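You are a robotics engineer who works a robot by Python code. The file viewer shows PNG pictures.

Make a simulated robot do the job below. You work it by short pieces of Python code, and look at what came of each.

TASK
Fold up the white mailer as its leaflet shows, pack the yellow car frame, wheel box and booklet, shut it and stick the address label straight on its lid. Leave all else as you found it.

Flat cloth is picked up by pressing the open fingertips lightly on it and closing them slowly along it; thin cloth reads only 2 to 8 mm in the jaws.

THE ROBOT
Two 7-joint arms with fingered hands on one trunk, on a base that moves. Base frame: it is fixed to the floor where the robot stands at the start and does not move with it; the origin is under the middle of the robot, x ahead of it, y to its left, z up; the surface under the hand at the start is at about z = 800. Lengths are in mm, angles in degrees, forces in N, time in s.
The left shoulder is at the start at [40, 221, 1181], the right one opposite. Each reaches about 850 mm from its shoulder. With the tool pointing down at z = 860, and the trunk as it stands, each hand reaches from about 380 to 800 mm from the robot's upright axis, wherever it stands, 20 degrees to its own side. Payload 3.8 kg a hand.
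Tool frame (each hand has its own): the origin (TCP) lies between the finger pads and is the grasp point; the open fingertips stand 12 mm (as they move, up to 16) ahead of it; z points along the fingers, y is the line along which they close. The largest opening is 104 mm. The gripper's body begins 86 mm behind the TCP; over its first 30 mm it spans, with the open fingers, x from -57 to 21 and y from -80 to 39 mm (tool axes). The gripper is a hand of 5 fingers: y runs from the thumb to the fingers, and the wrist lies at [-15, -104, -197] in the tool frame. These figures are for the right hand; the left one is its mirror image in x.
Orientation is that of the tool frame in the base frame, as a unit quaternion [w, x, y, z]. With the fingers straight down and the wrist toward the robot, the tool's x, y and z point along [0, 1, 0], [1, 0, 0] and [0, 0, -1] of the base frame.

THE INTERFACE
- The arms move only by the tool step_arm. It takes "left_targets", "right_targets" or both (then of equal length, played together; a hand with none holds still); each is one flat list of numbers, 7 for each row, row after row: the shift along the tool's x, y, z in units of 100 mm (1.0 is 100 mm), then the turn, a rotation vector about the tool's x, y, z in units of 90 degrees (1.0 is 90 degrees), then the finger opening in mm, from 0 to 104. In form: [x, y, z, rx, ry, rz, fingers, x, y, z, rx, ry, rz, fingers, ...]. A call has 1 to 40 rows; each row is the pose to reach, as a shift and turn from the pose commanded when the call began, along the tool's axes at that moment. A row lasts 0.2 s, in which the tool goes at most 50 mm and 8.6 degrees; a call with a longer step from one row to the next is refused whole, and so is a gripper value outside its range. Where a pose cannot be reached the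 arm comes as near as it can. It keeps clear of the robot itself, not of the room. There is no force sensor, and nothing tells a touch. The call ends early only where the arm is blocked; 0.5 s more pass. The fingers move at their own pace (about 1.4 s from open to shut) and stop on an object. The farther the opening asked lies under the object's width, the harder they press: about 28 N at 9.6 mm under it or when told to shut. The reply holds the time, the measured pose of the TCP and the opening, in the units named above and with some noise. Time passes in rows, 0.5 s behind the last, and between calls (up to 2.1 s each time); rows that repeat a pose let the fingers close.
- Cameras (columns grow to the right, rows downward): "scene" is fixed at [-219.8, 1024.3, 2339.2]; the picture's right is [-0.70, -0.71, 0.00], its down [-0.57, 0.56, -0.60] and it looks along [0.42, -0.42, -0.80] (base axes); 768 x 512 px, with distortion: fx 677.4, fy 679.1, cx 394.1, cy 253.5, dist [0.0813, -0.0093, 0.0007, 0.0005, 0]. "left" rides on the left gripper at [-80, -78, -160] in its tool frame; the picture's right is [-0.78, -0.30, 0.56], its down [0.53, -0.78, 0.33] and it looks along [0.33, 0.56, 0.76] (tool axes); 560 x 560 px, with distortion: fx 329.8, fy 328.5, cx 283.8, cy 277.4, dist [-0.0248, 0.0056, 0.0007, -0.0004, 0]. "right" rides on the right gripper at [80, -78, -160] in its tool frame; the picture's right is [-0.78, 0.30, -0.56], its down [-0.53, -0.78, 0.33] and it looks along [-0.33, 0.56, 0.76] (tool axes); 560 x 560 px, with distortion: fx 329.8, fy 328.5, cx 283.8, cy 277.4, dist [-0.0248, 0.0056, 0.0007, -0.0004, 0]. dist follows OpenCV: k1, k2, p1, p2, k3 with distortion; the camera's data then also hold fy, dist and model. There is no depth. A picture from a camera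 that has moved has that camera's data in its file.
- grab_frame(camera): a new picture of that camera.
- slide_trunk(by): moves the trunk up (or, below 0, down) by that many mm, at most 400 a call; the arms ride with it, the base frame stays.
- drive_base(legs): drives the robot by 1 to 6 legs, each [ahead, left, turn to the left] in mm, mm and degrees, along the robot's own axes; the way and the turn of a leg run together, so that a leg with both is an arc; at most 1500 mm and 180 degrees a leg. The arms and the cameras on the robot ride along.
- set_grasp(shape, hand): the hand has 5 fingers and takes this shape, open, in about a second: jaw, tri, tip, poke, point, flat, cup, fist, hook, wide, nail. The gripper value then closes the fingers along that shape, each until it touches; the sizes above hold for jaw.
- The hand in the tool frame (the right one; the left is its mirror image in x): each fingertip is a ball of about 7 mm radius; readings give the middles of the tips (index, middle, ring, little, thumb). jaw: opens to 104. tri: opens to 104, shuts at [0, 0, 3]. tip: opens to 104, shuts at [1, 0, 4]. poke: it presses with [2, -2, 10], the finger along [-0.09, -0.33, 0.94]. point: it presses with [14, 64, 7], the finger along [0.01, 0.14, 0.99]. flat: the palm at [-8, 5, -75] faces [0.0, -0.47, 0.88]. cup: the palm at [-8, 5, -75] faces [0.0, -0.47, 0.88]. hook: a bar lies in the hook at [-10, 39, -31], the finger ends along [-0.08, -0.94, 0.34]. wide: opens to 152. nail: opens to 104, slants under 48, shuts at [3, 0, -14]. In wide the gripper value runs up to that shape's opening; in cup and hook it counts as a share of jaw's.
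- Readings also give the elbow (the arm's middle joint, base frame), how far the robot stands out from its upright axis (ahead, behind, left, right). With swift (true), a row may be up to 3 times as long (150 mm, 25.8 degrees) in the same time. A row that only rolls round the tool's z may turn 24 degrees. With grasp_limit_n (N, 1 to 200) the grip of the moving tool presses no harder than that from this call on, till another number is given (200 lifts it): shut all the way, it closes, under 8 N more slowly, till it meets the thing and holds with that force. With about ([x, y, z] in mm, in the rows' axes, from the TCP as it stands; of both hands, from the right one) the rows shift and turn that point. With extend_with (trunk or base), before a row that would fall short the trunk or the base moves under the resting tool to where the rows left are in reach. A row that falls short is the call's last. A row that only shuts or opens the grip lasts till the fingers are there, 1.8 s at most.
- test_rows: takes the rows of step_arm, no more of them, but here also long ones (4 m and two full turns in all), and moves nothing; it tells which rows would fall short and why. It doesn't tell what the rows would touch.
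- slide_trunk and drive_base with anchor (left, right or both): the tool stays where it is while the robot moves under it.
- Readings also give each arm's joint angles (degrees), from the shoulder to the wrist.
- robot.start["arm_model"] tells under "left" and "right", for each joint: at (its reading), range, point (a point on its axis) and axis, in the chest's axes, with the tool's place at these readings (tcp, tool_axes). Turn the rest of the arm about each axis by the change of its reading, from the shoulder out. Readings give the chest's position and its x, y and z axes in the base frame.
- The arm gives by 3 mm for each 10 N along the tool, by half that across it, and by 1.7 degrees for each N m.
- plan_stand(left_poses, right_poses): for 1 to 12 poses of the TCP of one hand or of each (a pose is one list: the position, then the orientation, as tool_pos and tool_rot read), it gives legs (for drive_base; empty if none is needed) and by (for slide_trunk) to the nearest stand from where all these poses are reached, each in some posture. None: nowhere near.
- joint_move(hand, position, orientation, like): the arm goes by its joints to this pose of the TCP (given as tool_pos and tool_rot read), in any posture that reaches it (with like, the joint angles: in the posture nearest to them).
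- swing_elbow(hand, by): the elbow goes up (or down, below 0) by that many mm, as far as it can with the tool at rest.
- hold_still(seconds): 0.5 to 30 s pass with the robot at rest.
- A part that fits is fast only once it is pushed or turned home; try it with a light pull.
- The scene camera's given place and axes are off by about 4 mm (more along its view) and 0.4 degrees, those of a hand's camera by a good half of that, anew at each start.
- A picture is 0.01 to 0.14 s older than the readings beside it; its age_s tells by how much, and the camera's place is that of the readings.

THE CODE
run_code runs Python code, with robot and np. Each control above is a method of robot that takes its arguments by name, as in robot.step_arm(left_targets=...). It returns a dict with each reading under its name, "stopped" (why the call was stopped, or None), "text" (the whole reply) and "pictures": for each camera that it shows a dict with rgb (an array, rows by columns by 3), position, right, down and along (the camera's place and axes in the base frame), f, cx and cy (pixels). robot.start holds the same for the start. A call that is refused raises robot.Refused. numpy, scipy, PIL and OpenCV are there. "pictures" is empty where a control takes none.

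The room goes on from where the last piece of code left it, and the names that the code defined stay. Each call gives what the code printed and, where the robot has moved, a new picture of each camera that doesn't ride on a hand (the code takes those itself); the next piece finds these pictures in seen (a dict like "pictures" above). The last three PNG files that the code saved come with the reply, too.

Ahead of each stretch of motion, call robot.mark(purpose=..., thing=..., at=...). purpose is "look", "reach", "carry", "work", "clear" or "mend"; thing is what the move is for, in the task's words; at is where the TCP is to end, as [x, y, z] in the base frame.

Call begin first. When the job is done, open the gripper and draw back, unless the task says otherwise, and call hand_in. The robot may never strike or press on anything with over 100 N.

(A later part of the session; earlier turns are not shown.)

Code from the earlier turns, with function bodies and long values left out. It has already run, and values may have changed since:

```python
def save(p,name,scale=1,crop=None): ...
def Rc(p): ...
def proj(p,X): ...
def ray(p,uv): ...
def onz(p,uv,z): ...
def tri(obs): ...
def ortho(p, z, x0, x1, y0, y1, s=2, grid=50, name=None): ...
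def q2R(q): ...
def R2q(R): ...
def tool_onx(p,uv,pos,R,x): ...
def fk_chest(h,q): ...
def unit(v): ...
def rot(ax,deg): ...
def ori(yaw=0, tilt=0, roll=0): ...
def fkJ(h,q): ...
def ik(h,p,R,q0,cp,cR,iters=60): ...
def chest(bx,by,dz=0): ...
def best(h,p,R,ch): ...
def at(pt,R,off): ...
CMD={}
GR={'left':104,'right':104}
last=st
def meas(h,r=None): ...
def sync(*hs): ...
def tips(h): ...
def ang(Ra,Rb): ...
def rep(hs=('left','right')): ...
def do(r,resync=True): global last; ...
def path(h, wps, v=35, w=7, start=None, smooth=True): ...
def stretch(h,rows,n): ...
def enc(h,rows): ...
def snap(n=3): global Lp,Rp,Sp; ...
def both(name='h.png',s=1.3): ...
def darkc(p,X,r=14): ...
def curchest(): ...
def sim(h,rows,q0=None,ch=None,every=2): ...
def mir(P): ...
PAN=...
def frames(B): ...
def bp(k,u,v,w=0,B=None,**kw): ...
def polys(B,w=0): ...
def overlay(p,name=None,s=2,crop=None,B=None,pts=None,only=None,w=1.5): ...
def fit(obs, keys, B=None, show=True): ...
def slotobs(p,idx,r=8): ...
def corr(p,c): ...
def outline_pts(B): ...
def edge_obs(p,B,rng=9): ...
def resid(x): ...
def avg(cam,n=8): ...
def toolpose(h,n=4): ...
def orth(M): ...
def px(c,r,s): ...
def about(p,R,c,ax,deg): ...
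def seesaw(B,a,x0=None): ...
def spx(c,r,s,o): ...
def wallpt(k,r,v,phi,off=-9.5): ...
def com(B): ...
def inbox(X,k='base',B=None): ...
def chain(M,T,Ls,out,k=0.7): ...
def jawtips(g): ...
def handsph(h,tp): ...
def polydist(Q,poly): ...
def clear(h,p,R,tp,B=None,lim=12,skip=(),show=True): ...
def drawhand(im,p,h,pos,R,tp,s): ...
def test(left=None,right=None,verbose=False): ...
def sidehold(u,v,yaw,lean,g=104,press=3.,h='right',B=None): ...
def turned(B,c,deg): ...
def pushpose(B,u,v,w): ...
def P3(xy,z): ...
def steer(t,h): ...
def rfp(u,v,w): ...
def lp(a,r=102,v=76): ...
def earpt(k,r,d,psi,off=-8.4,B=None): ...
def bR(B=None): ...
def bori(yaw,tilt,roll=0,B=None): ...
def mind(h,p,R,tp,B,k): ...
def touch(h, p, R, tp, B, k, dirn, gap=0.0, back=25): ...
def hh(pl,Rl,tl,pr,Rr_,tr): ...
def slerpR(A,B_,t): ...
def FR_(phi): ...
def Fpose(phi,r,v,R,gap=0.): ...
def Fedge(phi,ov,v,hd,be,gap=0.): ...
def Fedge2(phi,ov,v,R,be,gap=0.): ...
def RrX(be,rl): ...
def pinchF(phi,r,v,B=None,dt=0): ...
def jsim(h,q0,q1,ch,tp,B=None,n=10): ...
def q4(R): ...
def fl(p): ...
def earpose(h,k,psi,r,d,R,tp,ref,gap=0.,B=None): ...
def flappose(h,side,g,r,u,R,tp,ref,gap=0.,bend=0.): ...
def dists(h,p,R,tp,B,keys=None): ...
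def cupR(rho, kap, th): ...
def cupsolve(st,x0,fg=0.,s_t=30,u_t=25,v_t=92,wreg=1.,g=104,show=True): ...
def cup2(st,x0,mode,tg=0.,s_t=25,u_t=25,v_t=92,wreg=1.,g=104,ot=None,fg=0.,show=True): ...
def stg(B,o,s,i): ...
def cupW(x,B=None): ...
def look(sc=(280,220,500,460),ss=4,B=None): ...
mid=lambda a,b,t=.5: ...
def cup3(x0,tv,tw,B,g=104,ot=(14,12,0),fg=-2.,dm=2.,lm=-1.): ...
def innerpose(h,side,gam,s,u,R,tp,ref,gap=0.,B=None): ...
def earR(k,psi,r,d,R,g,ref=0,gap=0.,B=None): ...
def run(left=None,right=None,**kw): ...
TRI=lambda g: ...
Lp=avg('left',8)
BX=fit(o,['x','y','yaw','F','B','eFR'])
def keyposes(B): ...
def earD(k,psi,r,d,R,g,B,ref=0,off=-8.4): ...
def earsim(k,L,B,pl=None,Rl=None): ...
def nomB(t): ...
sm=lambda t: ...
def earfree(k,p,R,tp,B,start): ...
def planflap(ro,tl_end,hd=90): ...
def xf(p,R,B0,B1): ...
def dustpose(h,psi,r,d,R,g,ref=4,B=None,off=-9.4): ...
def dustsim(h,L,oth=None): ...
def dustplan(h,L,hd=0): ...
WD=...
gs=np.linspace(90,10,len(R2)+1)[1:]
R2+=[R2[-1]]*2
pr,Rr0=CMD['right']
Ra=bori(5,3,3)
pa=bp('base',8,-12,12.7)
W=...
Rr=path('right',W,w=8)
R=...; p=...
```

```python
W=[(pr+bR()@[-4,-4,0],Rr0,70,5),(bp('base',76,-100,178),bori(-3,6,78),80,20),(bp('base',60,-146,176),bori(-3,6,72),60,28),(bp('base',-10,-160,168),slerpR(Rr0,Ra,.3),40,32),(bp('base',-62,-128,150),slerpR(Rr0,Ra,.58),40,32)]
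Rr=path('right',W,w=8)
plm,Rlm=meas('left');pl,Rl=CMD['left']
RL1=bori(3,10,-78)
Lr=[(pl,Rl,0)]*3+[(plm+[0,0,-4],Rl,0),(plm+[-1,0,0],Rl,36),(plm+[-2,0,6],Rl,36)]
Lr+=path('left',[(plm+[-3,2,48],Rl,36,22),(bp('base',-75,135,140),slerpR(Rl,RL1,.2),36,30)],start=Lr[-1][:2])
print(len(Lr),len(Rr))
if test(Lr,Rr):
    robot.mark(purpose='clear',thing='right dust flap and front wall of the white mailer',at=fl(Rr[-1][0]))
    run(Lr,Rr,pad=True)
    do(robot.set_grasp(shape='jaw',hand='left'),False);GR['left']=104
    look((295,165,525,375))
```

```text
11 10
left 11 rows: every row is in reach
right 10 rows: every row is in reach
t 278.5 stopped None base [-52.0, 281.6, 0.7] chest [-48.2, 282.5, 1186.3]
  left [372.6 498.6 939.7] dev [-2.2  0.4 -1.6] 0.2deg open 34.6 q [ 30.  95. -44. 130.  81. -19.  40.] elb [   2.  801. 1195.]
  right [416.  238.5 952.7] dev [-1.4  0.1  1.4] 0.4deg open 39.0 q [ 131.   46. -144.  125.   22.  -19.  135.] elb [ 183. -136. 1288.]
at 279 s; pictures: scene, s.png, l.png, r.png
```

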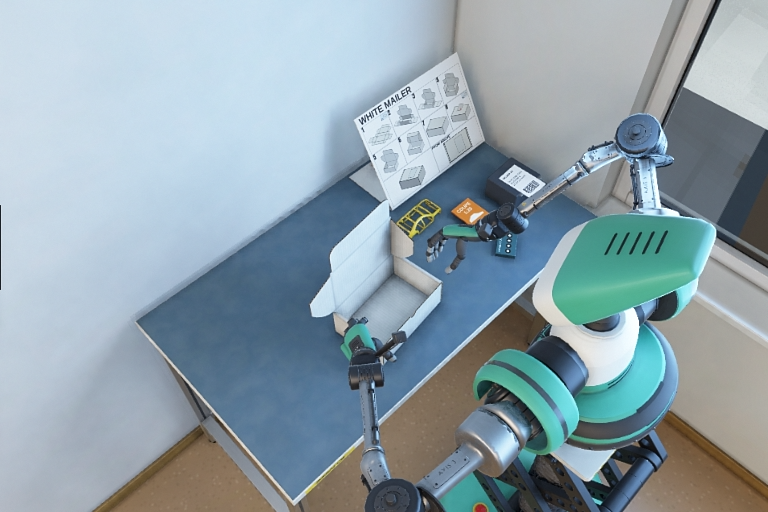

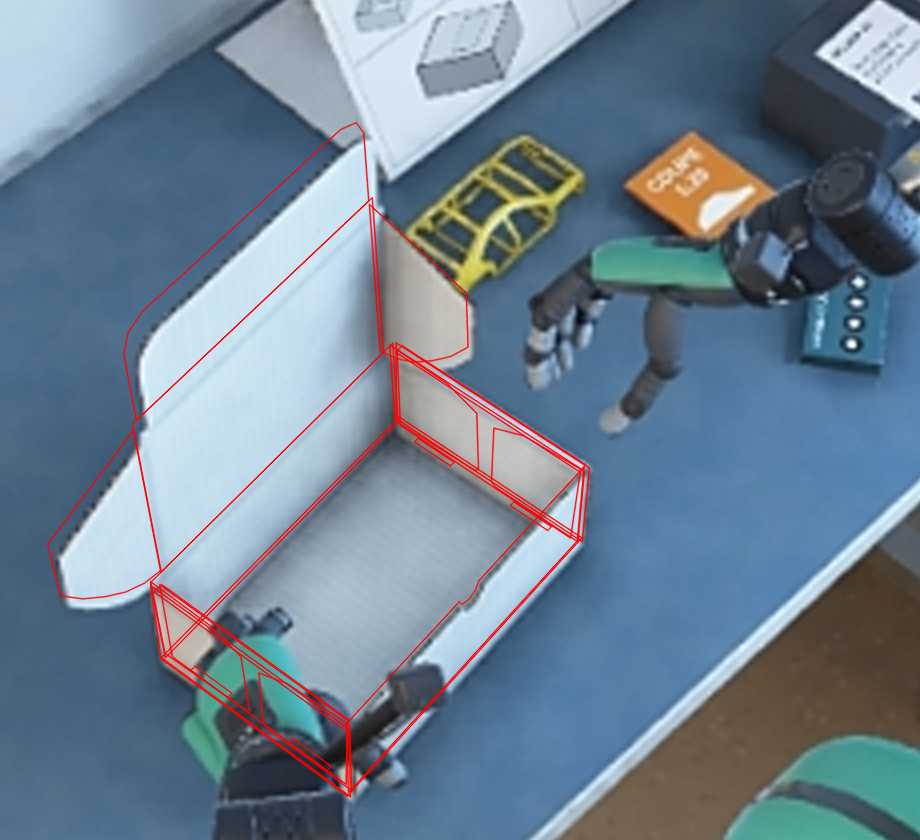

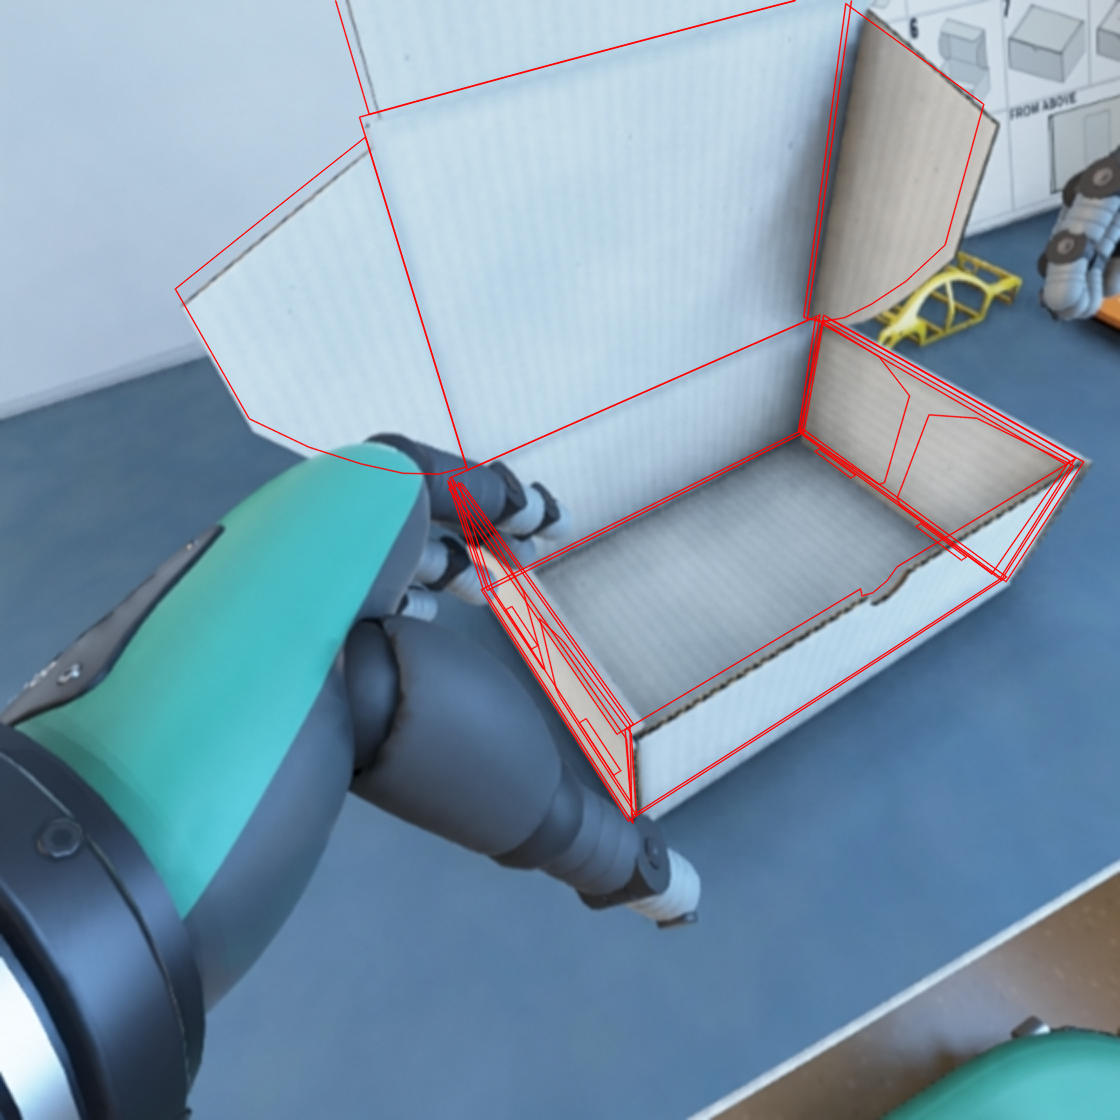

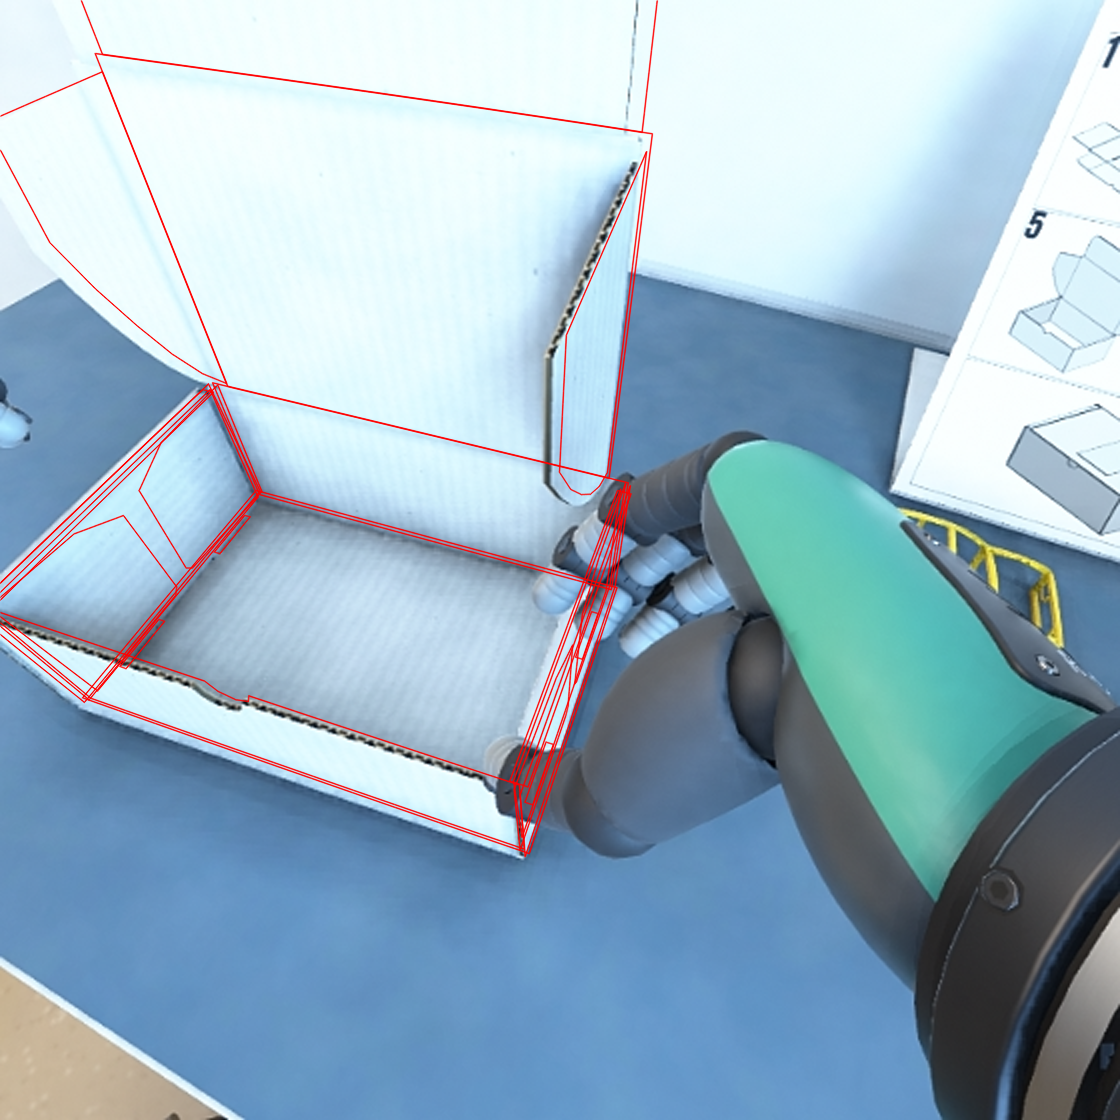

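```python
BX.update(F=88.5,B=89,lid=1,x=464.0,y=372.0)
Ra=bori(5,0,3);pa=bp('base',4,-14,12.7)
W=[(bp('base',-58,-60,128),slerpR(CMD['right'][1],Ra,.65),40,32),(bp('base',-28,-22,95),Ra,40,32),(pa+[0,0,22],Ra,40,30),(pa+[0,0,2],Ra,40,12),(pa+[0,0,-9],Ra,40,6)]
Rr=path('right',W,w=8)
print([clear('right',p,R,jawtips(g),lim=12,show=False) for p,R,g in Rr])
WDL=dustplan('left',[(0,89,1,65,90,10),(8,92,3,65,90,10),(20,92.2,6,65,90,10),(35,92.2,6,64,90,10),(50,92.2,5,63,90,10),(70,92,3,62,90,10),(90,91,2,62,90,9),(115,90,1,60,90,7),(140,86,-1,58,66,5),(158,85.5,-1,56,40,3),(176,86,0,54,10,2)],3)
pl,Rl=CMD['left'];RL1=WDL[0][1]
W=[(bp('base',-35,215,150),slerpR(Rl,RL1,.35),90,35),(bp('base',45,255,166),slerpR(Rl,RL1,.72),90,35),(WDL[0][0]+bR()@[8,42,0],RL1,90,30),(WDL[0][0]+bR()@[14,2,0],RL1,90,18)]
Lr=path('left',W,w=8)
print([clear('left',p,R,jawtips(g),lim=12,show=False) for p,R,g in Lr])
test(Lr,Rr);sim('right',Rr,every=3);q=sim('left',Lr,every=3);sim('left',WDL,q0=q);
print([hh(p,R,jawtips(g),*Rr[-1][:2],jawtips(40)) for p,R,g in WDL[5:]])
```

```text
[{'dR': ('index1', 10)}, {'dR': ('ring1', 3)}, {'dR': ('little1', 5)}, {'dR': ('little1', 12)}, {}, {}, {}, {}, {'base': ('middle3', 2), 'table': ('middle3', 5)}, {'base': ('middle3', -4), 'table': ('middle3', -1)}, {'base': ('thumb3', -8), 'table': ('middle3', -7)}]
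0 [142. 185. 177.] {'dL': ('thumb2', -5)}
8 [121. 186. 177.] {'dL': ('thumb3', -3)}
20 [102. 184. 175.] {'dL': ('thumb3', 0)}
35 [ 87. 178. 172.] {'dL': ('thumb3', 0)}
50 [ 75. 168. 171.] {'dL': ('thumb3', 0)}
70 [ 66. 150. 172.] {'dL': ('thumb3', 0)}
90 [ 63. 129. 174.] {'dL': ('thumb3', 0)}
115 [ 72. 101. 176.] {'dL': ('thumb3', 0)}
140 [ 89.  77. 180.] {'dL': ('thumb3', 0)}
158 [ 92.  66. 178.] {'dL': ('thumb3', 0)}
176 [ 91.  61. 176.] {'lid': ('index3', 3), 'dL': ('thumb3', 0)}
[{}, {}, {}, {}, {}, {}, {}, {}, {}, {}, {'dL': ('thumb3', 12)}, {'dL': ('thumb2', 7)}]
left 12 rows: every row is in reach
right 11 rows: every row is in reach
   0 p [416. 263. 943.] e0 m20 [ 118.   46. -127.  124.   41.  -34.  109.] elb [ 205. -131. 1246.] wr [ 319.  144. 1106.]
   3 p [429. 331. 909.] e0 m34 [  94.   27. -102.  110.   47.  -65.   87.] elb [ 267.  -44. 1168.] wr [ 332.  272. 1102.]
   6 p [467. 357. 842.] e0 m41 [ 80.  18. -96.  92.  39. -65.  77.] elb [ 269.    4. 1100.] wr [ 369.  312. 1038.]
   9 p [470. 359. 811.] e0 m39 [ 72.  16. -90.  88.  32. -65.  73.] elb [ 256.   10. 1063.] wr [ 372.  313. 1007.]
   10 p [470. 359. 805.] e0 m39 [ 70.  16. -89.  88.  31. -65.  73.] elb [ 253.   11. 1055.] wr [ 372.  313. 1001.]
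   0 p [386. 528. 945.] e0 m20 [ 34.  97. -50. 124. 115. -15.  10.] elb [  -2.  797. 1203.] wr [ 275.  669. 1079.]
   3 p [438. 603. 958.] e29 m0 [ 69.  91. -86. 102. 164. -28. -33.] elb [  10.  797. 1173.] wr [ 312.  766. 1046.]
   4 p [464. 620. 964.] e58 m0 [ 48.  86. -63.  93. 164. -33. -33.] elb [  27.  794. 1157.] wr [ 333.  789. 1034.]
   6 p [518. 625. 971.] e0 m27 [ 21.  62. -16.  80. 137. -43.  -6.] elb [  53.  758. 1050.] wr [ 379.  794. 1017.]
   9 p [589. 608. 979.] e0 m47 [ 35.  41. -10.  64. 117. -51.   3.] elb [ 122.  694. 1003.] wr [ 442.  774. 1001.]
   11 p [598. 576. 979.] e0 m53 [ 35.  38.  -9.  67. 111. -49.   6.] elb [127. 679. 992.] wr [ 450.  742. 1001.]
   0 p [584. 572. 979.] e0 m54 [ 31.  38.  -7.  72. 110. -48.   8.] elb [113. 683. 985.] wr [ 437.  739. 1001.]
   2 p [545. 567. 976.] e0 m55 [ 20.  40.  -1.  83. 109. -46.  11.] elb [ 71. 692. 973.] wr [397. 734. 998.]
   4 p [519. 547. 973.] e0 m52 [ 13.  40.   1.  92. 108. -43.  14.] elb [ 45. 693. 965.] wr [372. 714. 995.]
   6 p [512. 507. 975.] e0 m47 [ 12.  40.  -3.  97. 104. -38.  19.] elb [ 41. 692. 963.] wr [368. 676. 998.]
   8 p [544. 459. 981.] e0 m53 [ 24.  38. -13.  91. 101. -39.  22.] elb [ 87. 678. 967.] wr [ 411.  637. 1005.]
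   10 p [548. 442. 977.] e0 m56 [ 27.  36. -16.  88. 103. -40.  20.] elb [100. 672. 969.] wr [ 425.  628. 1003.]
[(103, 'thumb3', 'camera'), (89, 'thumb3', 'camera'), (84, 'thumb3', 'camera'), (100, 'thumb2', 'camera'), (101, 'thumb3', 'palm'), (102, 'thumb3', 'palm')]
at 279 s; pictures: scene
```

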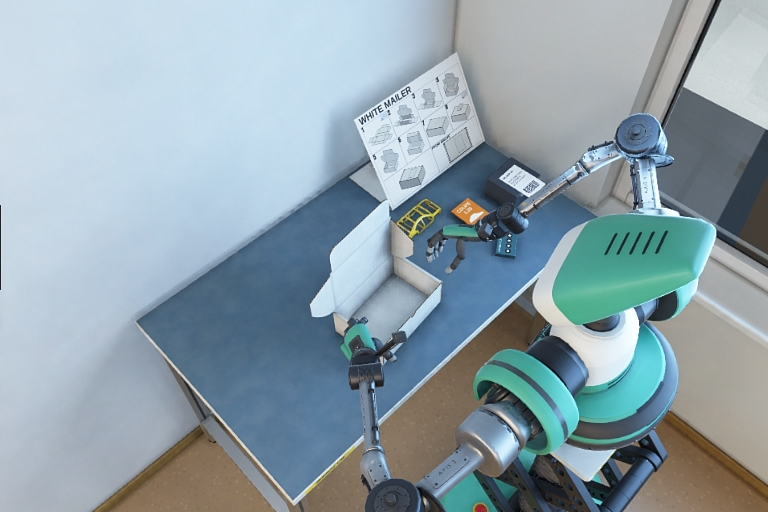

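```python
pS=bp('base',95,258,172);qS,e,m,P=ik('left',pS,RL1,np.array([25,48,-10,75,120,-46,0.]),*curchest());print(qS.round(),e,m)
jsim('left',last['left_joint angles'],qS,curchest(),jawtips(104))
```

```text
[ 21.  40.   8.  75. 111. -57.   5.] 2.6812987050722663e-13 52.5678258095176
  0.0 [373. 499. 941.] [ 0.  -0.5 -0.8] {'oL': ('ring3', 39), 'sL': ('ring3', 39)}
  0.1 [408. 507. 952.] [ 0.1 -0.6 -0.8] {}
  0.2 [438. 516. 965.] [ 0.1 -0.6 -0.8] {'lid': ('index3', 30), 'dL': ('ring2', 14)}
  0.3 [465. 527. 978.] [ 0.1 -0.6 -0.8] {'lid': ('index3', 20), 'dL': ('ring2', -9)}
  0.4 [488. 540. 990.] [ 0.1 -0.7 -0.7] {'lid': ('index3', 37), 'dL': ('index2', 3)}
  0.5 [506. 555. 998.] [ 0.2 -0.7 -0.7] {'dL': ('index2', 26)}
  0.6 [ 519.  572. 1003.] [ 0.2 -0.8 -0.6] {}
  0.7 [ 528.  589. 1003.] [ 0.2 -0.8 -0.5] {}
  0.8 [533. 607. 999.] [ 0.2 -0.9 -0.4] {}
  0.9 [533. 624. 989.] [ 0.2 -0.9 -0.3] {}
  1.0 [529. 639. 973.] [ 0.2 -0.9 -0.2] {}
at 279 s; pictures: none, as the robot has not moved
```

```python
def qsim(h,rows,q0=None):
    q=np.array(q0 if q0 is not None else last[h+'_joint angles']);ch=curchest();Q=[];E=[];M=[]
    for p,R,g in rows:
        q,e,m,P=ik(h,p,R,q,*ch,iters=16);Q.append(q);E.append(e);M.append(m)
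    Q=np.array(Q);return 'emax %.0f mmin %.0f dq %.0f'%(max(E),min(M),np.abs(np.diff(Q,axis=0)).max() if len(Q)>1 else 0),q.round()
for a,b,t1,t2 in [(.35,.72,0,0),(.6,.95,0,0),(.5,.9,-12,-12),(.5,.9,15,15),(.15,.5,0,0)]:
    W=[(bp('base',-35,205,150),slerpR(Rl,RL1,a)@rot([1,0,0],-t1),90,35),(bp('base',45,250,166),slerpR(Rl,RL1,b)@rot([1,0,0],-t2),90,35),(WDL[0][0]+bR()@[8,42,0],RL1,90,30),(WDL[0][0]+bR()@[14,2,0],RL1,90,18)]
    L_=path('left',W,w=8);print(a,b,t1,len(L_),qsim('left',L_),[c for c in [clear('left',p,R,jawtips(g),lim=10,show=False) for p,R,g in L_[:-1]] if c])
```

```text
0.35 0.72 0 11 ('emax 47 mmin 0 dq 35', array([ 35.,  38.,  -9.,  67., 111., -48.,   6.])) []
0.6 0.95 0 13 ('emax 178 mmin 0 dq 69', array([ 35.,  37.,  -8.,  67., 110., -49.,   6.])) []
0.5 0.9 -12 12 ('emax 0 mmin 6 dq 23', array([ 35.,  36.,  -6.,  67., 108., -50.,   7.])) []
0.5 0.9 15 13 ('emax 357 mmin 0 dq 75', array([ 38.,  45., -21.,  67., 125., -43.,   2.])) []
0.15 0.5 0 11 ('emax 0 mmin 11 dq 21', array([ 35.,  39., -10.,  67., 113., -48.,   6.])) []
at 279 s; pictures: none, as the robot has not moved
```

```python
for a,b,t1,t2 in [(.05,.4,0,0),(.15,.5,-10,-10),(.15,.55,-18,-15),(.05,.45,-10,-10)]:
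    W=[(bp('base',-35,205,145),slerpR(Rl,RL1,a)@rot([1,0,0],-t1),90,35),(bp('base',45,255,160),slerpR(Rl,RL1,b)@rot([1,0,0],-t2),90,35),(WDL[0][0]+bR()@[8,42,0],RL1,90,30),(WDL[0][0]+bR()@[14,2,0],RL1,90,18)]
    L_=path('left',W,w=8);print(a,b,t1,len(L_),qsim('left',L_),[c for c in [clear('left',p,R,jawtips(g),lim=10,show=False) for p,R,g in L_[:-1]] if c])
```

```text
0.05 0.4 0 11 ('emax 0 mmin 20 dq 17', array([ 35.,  39., -10.,  67., 113., -48.,   6.])) []
0.15 0.5 -10 11 ('emax 0 mmin 23 dq 13', array([ 35.,  37.,  -9.,  67., 111., -49.,   6.])) []
0.15 0.55 -18 12 ('emax 0 mmin 25 dq 15', array([ 35.,  37.,  -7.,  67., 109., -49.,   7.])) []
0.05 0.45 -10 12 ('emax 0 mmin 22 dq 11', array([ 35.,  37.,  -8.,  67., 110., -49.,   6.])) []
at 279 s; pictures: none, as the robot has not moved
```

```python
a,b,t1,t2=.15,.5,-10,-10
W=[(bp('base',-35,205,145),slerpR(Rl,RL1,a)@rot([1,0,0],-t1),90,35),(bp('base',45,255,160),slerpR(Rl,RL1,b)@rot([1,0,0],-t2),90,35),(WDL[0][0]+bR()@[8,42,0],RL1,90,30),(WDL[0][0]+bR()@[14,2,0],RL1,90,18)]
Lr=path('left',W,w=8)
W=[(bp('base',-68,-60,128),slerpR(CMD['right'][1],Ra,.65),40,32),(bp('base',-32,-18,95),Ra,40,32),(pa+[0,0,22],Ra,40,30),(pa+[0,0,2],Ra,40,12),(pa+[0,0,-10],Ra,40,6)]
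Rr=path('right',W,w=8)
if test(Lr,Rr):
    robot.mark(purpose='reach',thing='left dust flap of the lid',at=fl(Lr[-1][0]))
    run(Lr,Rr,pad=True);look((270,165,500,375));print(inbox(tips('right')).round(1))
```

```text
left 11 rows: every row is in reach
right 11 rows: every row is in reach
t 282.9 stopped None base [-52.0, 281.6, 0.7] chest [-51.6, 284.5, 1186.9]
  left [595.7 574.  979.4] dev [-2.2 -1.6  0.7] 0.3deg open 90.2 q [ 42.  50. -32.  67. 138. -39.  -4.] elb [ 124.  717. 1036.]
  right [469.3 360.4 814.6] dev [-0.3  1.9 10.6] 0.3deg open 40.6 q [  93.   12. -115.   88.   46.  -53.   90.] elb [ 284.   30. 1152.]
[[ 30.5  -4.1   9.8]
 [ 31.5 -20.9  10.4]
 [ 34.3 -36.4  11.7]
 [ 37.5 -52.8  24.4]
 [-24.1 -13.9   9.8]]
at 283 s; pictures: scene, s.png, l.png, r.png
```

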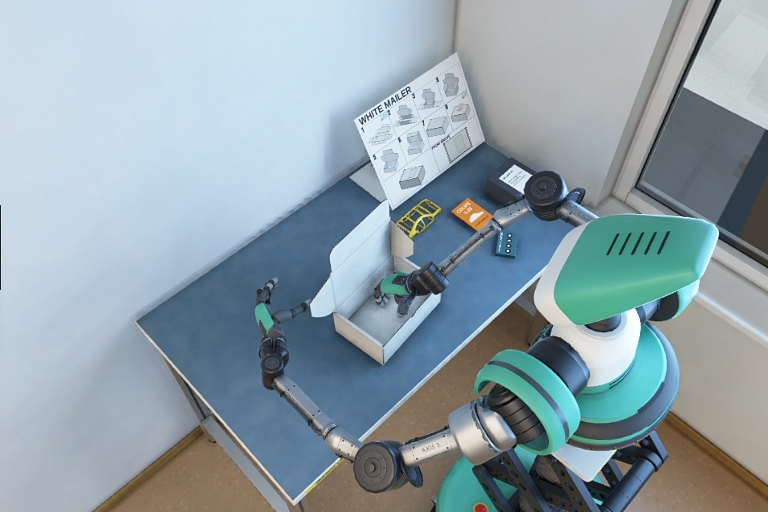

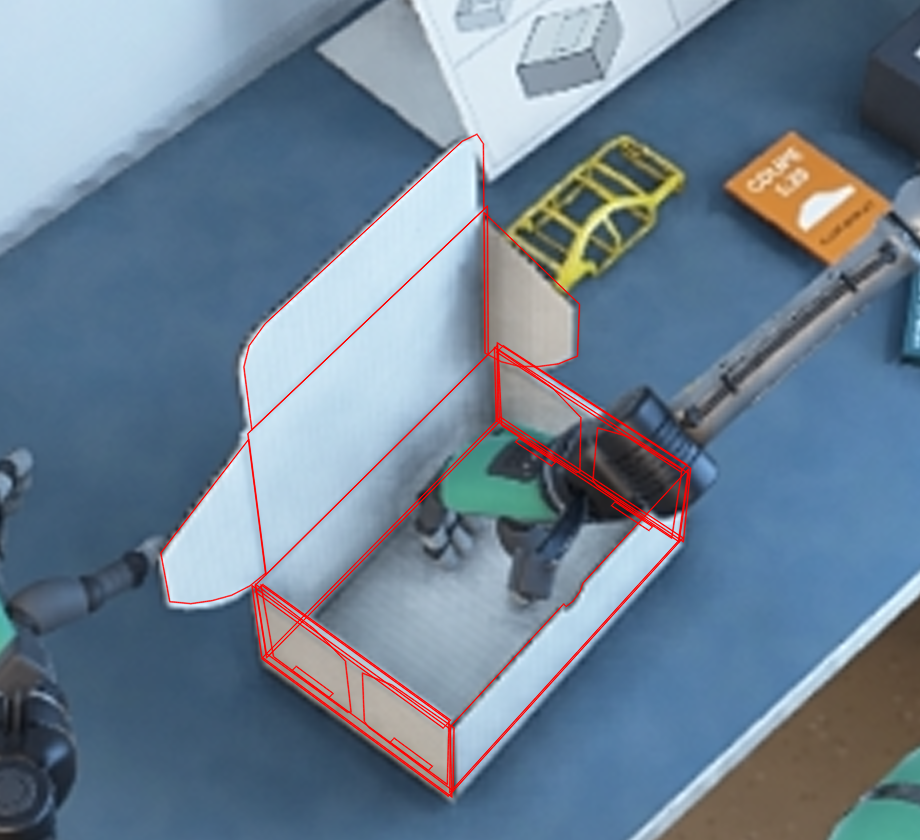

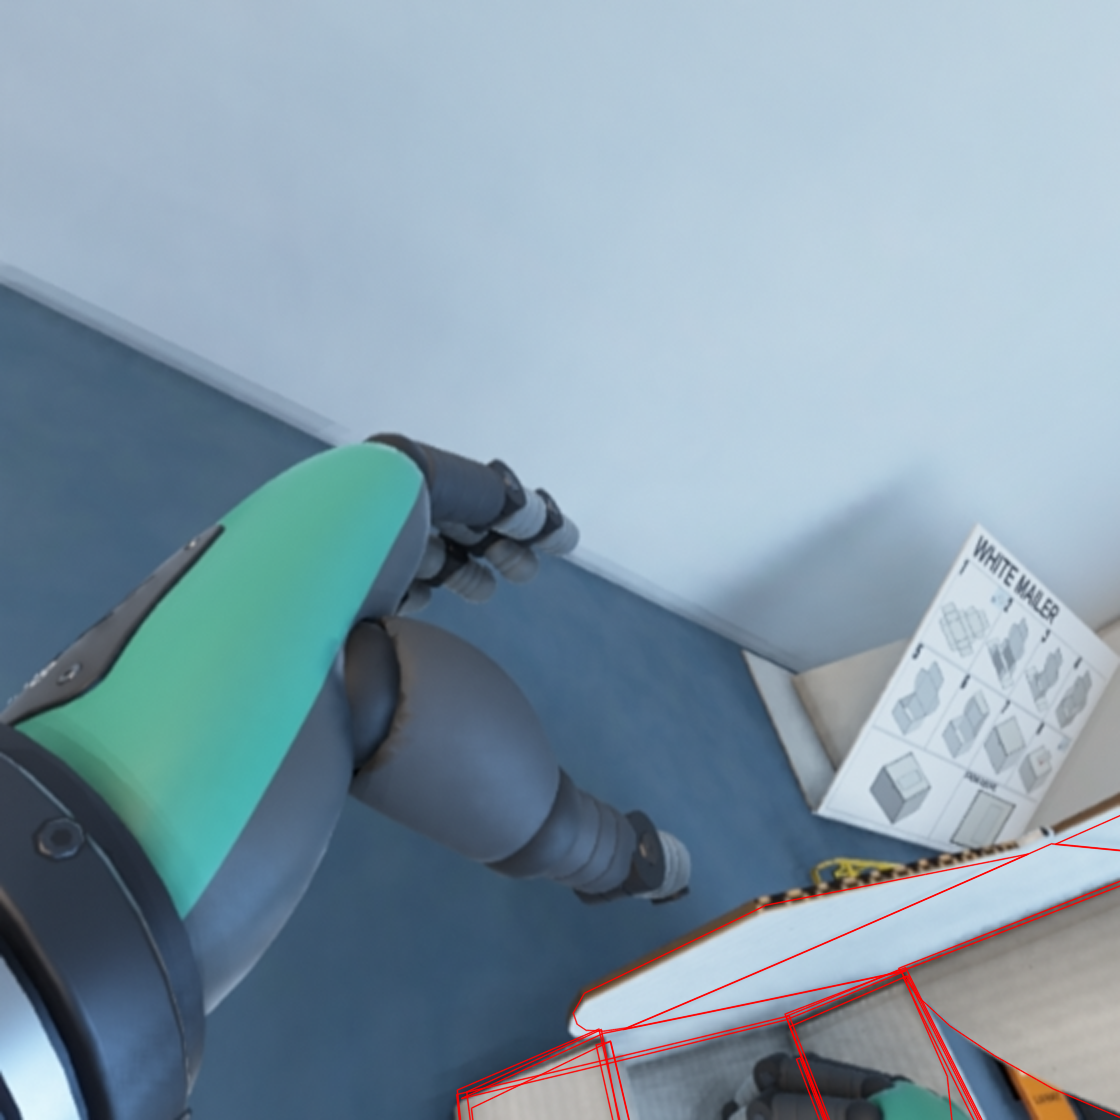

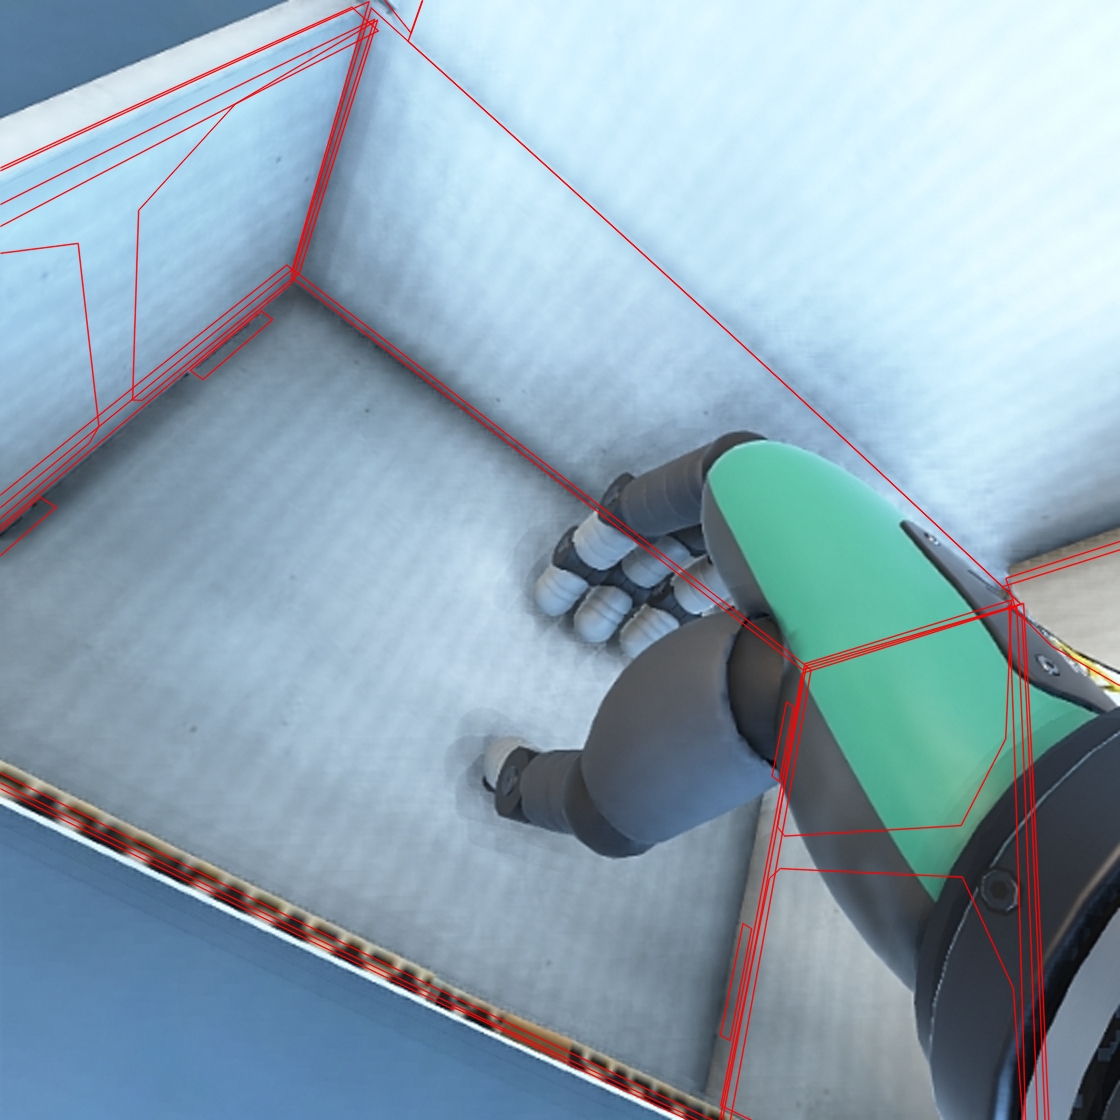

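```python
L2=path('left',[(*w,12) for w in WDL[:5]])
if test(L2):
    robot.mark(purpose='work',thing='left dust flap of the lid',at=fl(L2[-1][0]));run(L2)
    BX.update(dL=50,B=92.2,lid=5);look((270,165,500,375));print(inbox(tips('left'),'dL')[4].round(1))
```

```text
left 8 rows: every row is in reach
t 285.0 stopped None base [-52.0, 281.6, 0.7] chest [-52.0, 283.5, 1185.6]
  left [517.7 547.4 973.2] dev [-1.8  0.1  0.5] 0.3deg open 90.9 q [ 18.  59. -20.  92. 140. -28.  -2.] elb [  45.  753. 1032.]
  right [469.1 360.7 814.8] dev [-0.5  2.2 10.8] 0.5deg open 39.6 q [  93.   12. -115.   88.   45.  -54.   91.] elb [ 284.   30. 1152.]
[254.7 177.2  -6.9]
at 285 s; pictures: scene, s.png, l.png, r.png
```

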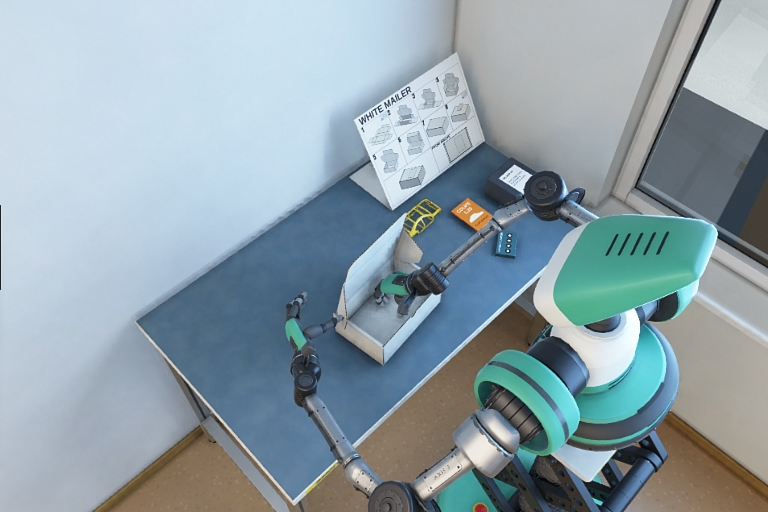

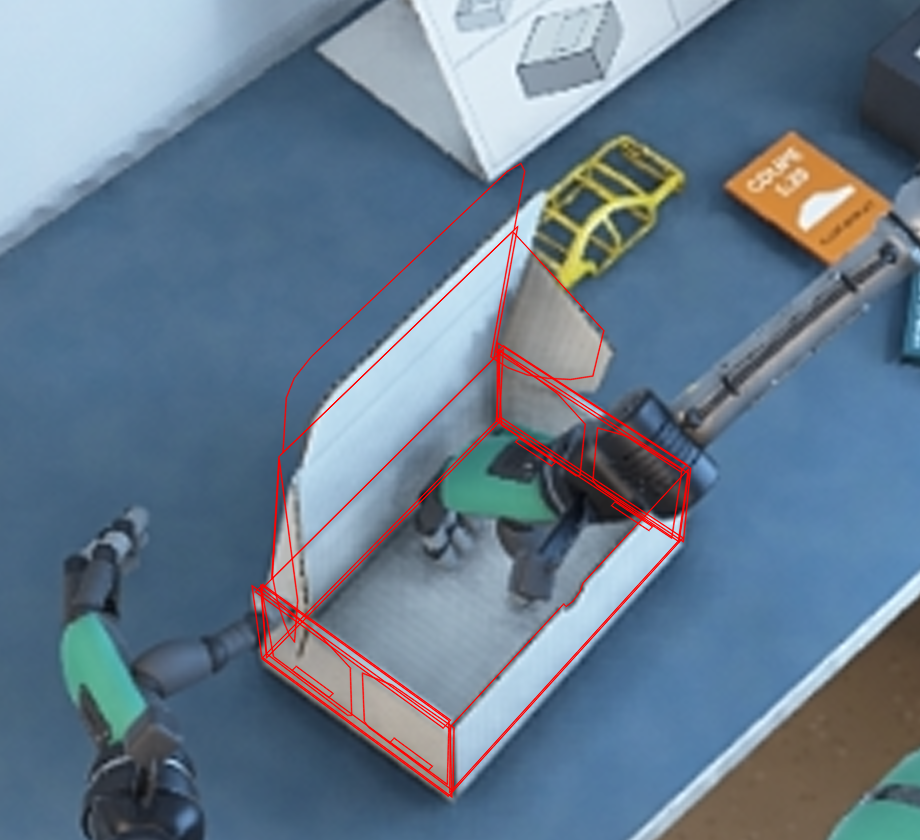

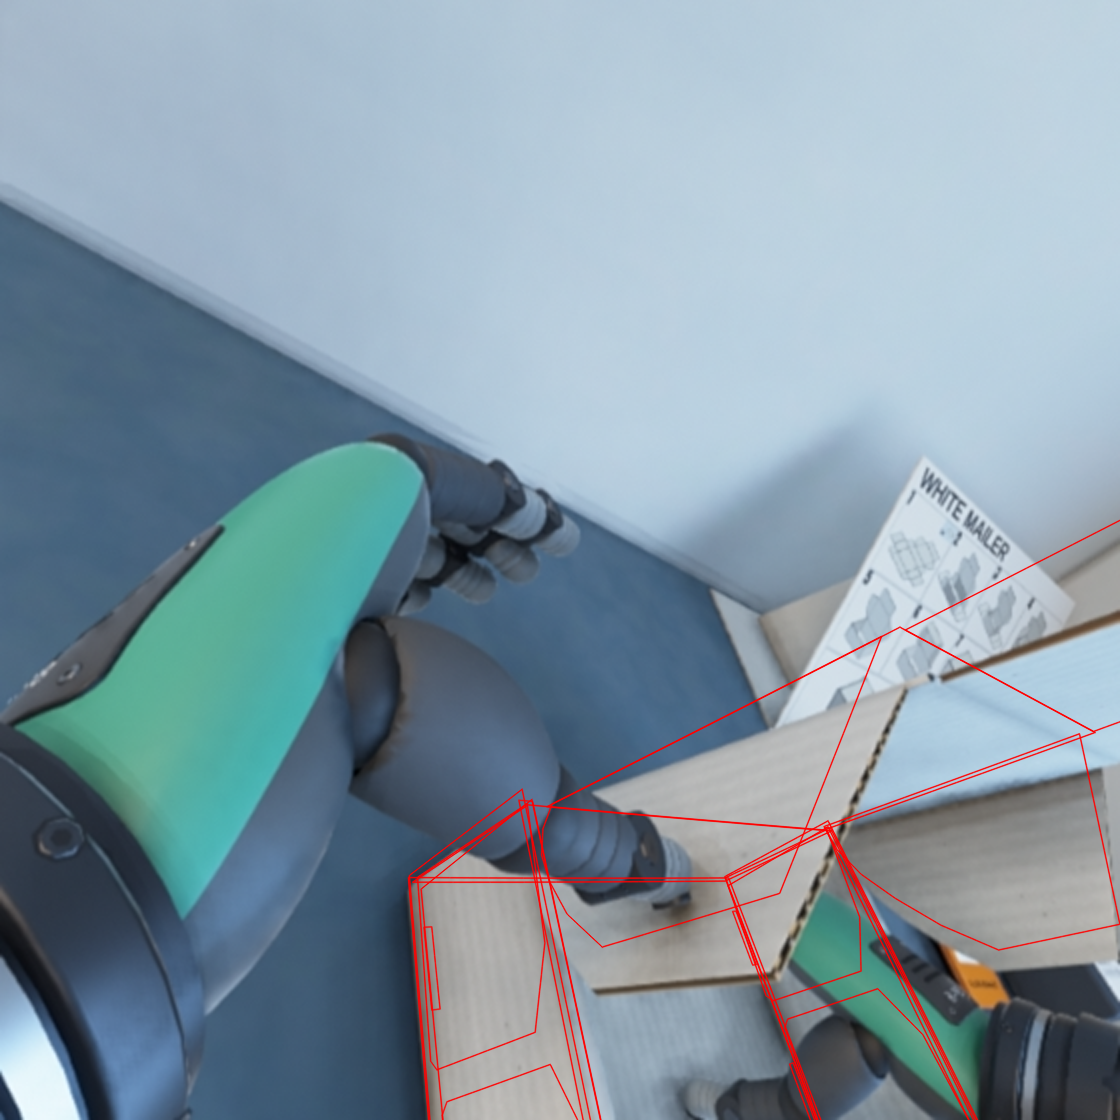

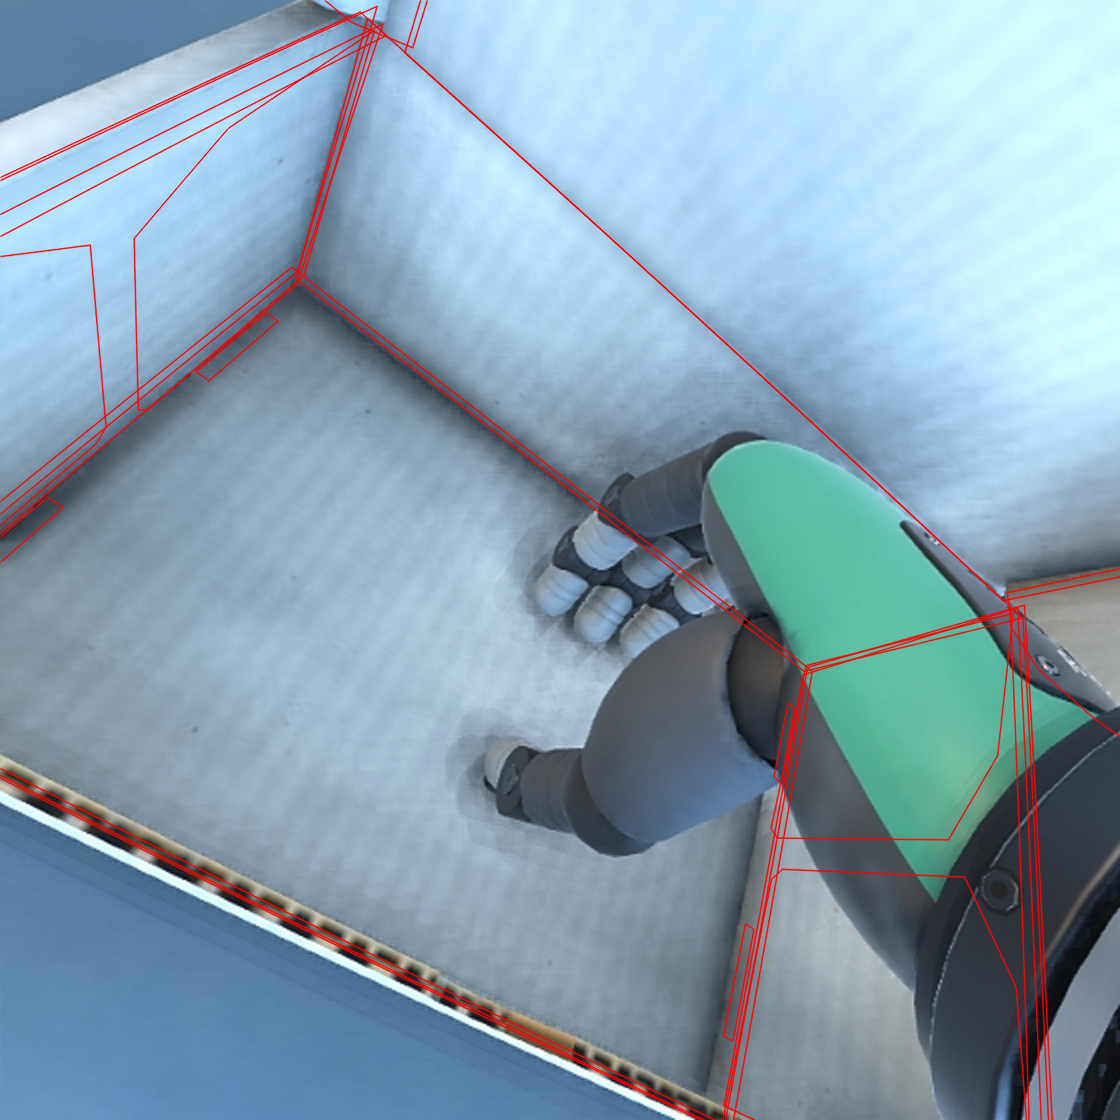

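```python
obs=[(Lp,'dL',(316.5,111.5),px(905,688,2)),(Lp,'dL',(289.5,190.5),px(778,974,2)),(Lp,'dL',(235.5,190.5),px(596,992,2)),(Sp,'dR',(289.5,-190.5),spx(613,352,4,(270,165))),(Sp,'dR',(235.5,-190.5),spx(596,392,4,(270,165))),(Sp,'dL',(316.5,111.5),spx(293,484,4,(270,165))),(Sp,'dL',(235.5,190.5),spx(301,658,4,(270,165)))]
Bn=fit(obs,['lid','dL','dR']);print(inbox(tips('left'),'dL',Bn)[4].round(1),inbox(tips('left'))[4].round(1))
def edgegap(B,k='dL'):
    P=np.array(PAN[k][3][:6]);X=np.concatenate([a+np.linspace(0,1,12)[:,None]*(b-a) for a,b in zip(P,P[1:])])
    Y=np.array([inbox(bp(k,*x,B=B),B=B) for x in X]);m=(abs(Y[:,1])>114.7)&(abs(Y[:,1])<127.2)
    return (Y[m,2].min()-89.35).round(1) if m.any() else None
for lid in (6,9,12,15): print(lid,[edgegap({**Bn,'lid':lid,'dL':d}) for d in (40,55,70,80,86)])
```

```text
{'lid': 11.2, 'dL': 52.7, 'dR': 95.4} res [-2.3 -1.6 -0.5  2.1 -1.2 -1.2  0.2  0.2 -0.1 -0.   1.  -1.8  1.3 -1.2]
[259.1 169.  -15.9] [ 19.7 159.  168.7]
6 [np.float64(1.2), np.float64(1.1), np.float64(1.3), np.float64(3.3), np.float64(19.7)]
9 [np.float64(1.0), np.float64(0.8), np.float64(0.8), np.float64(2.3), np.float64(17.0)]
12 [np.float64(0.8), np.float64(0.5), np.float64(0.1), np.float64(1.3), np.float64(14.4)]
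15 [np.float64(0.5), np.float64(-0.2), np.float64(-0.7), np.float64(0.2), np.float64(11.6)]
at 285 s; pictures: none, as the robot has not moved
```

```python
WDL=dustplan('left',[(70,92.2,8,59,90,10),(90,92,4.5,60,90,9),(115,91,2,59,90,7),(140,87.5,0,58,66,5),(158,86.5,0,56,40,3),(176,87,0,54,10,2)],3)
L2=path('left',[(*w,10) for w in WDL[:3]])
if test(L2):
    robot.mark(purpose='work',thing='left dust flap of the lid',at=fl(L2[-1][0]));run(L2)
    BX.update(dL=115,B=91,lid=2,dR=94);look((270,165,500,375));print(inbox(tips('left'),'dL')[4].round(1))
```

```text
70 [ 61. 149. 167.] {'dL': ('thumb3', 0)}
90 [ 59. 129. 170.] {'dL': ('thumb3', 0)}
115 [ 68. 101. 174.] {'dL': ('thumb3', 0)}
140 [ 83.  77. 178.] {'dL': ('thumb3', 0)}
158 [ 88.  66. 177.] {'dL': ('thumb3', 0)}
176 [ 88.  61. 176.] {'lid': ('index3', 3), 'dL': ('thumb3', 0)}
left 8 rows: every row is in reach
t 287.1 stopped None base [-52.0, 281.6, 0.7] chest [-52.4, 283.3, 1185.6]
  left [520.7 481.2 975.4] dev [0.5 1.  0.4] 0.4deg open 89.1 q [ 25.  57. -29.  96. 133. -23.   5.] elb [  68.  742. 1030.]
  right [469.4 359.7 815.6] dev [-0.2  1.2 11.6] 0.7deg open 40.3 q [  93.   12. -115.   88.   45.  -54.   91.] elb [ 284.   30. 1152.]
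[254.9 171.5 -11.3]
at 287 s; pictures: scene, s.png, l.png, r.png
```

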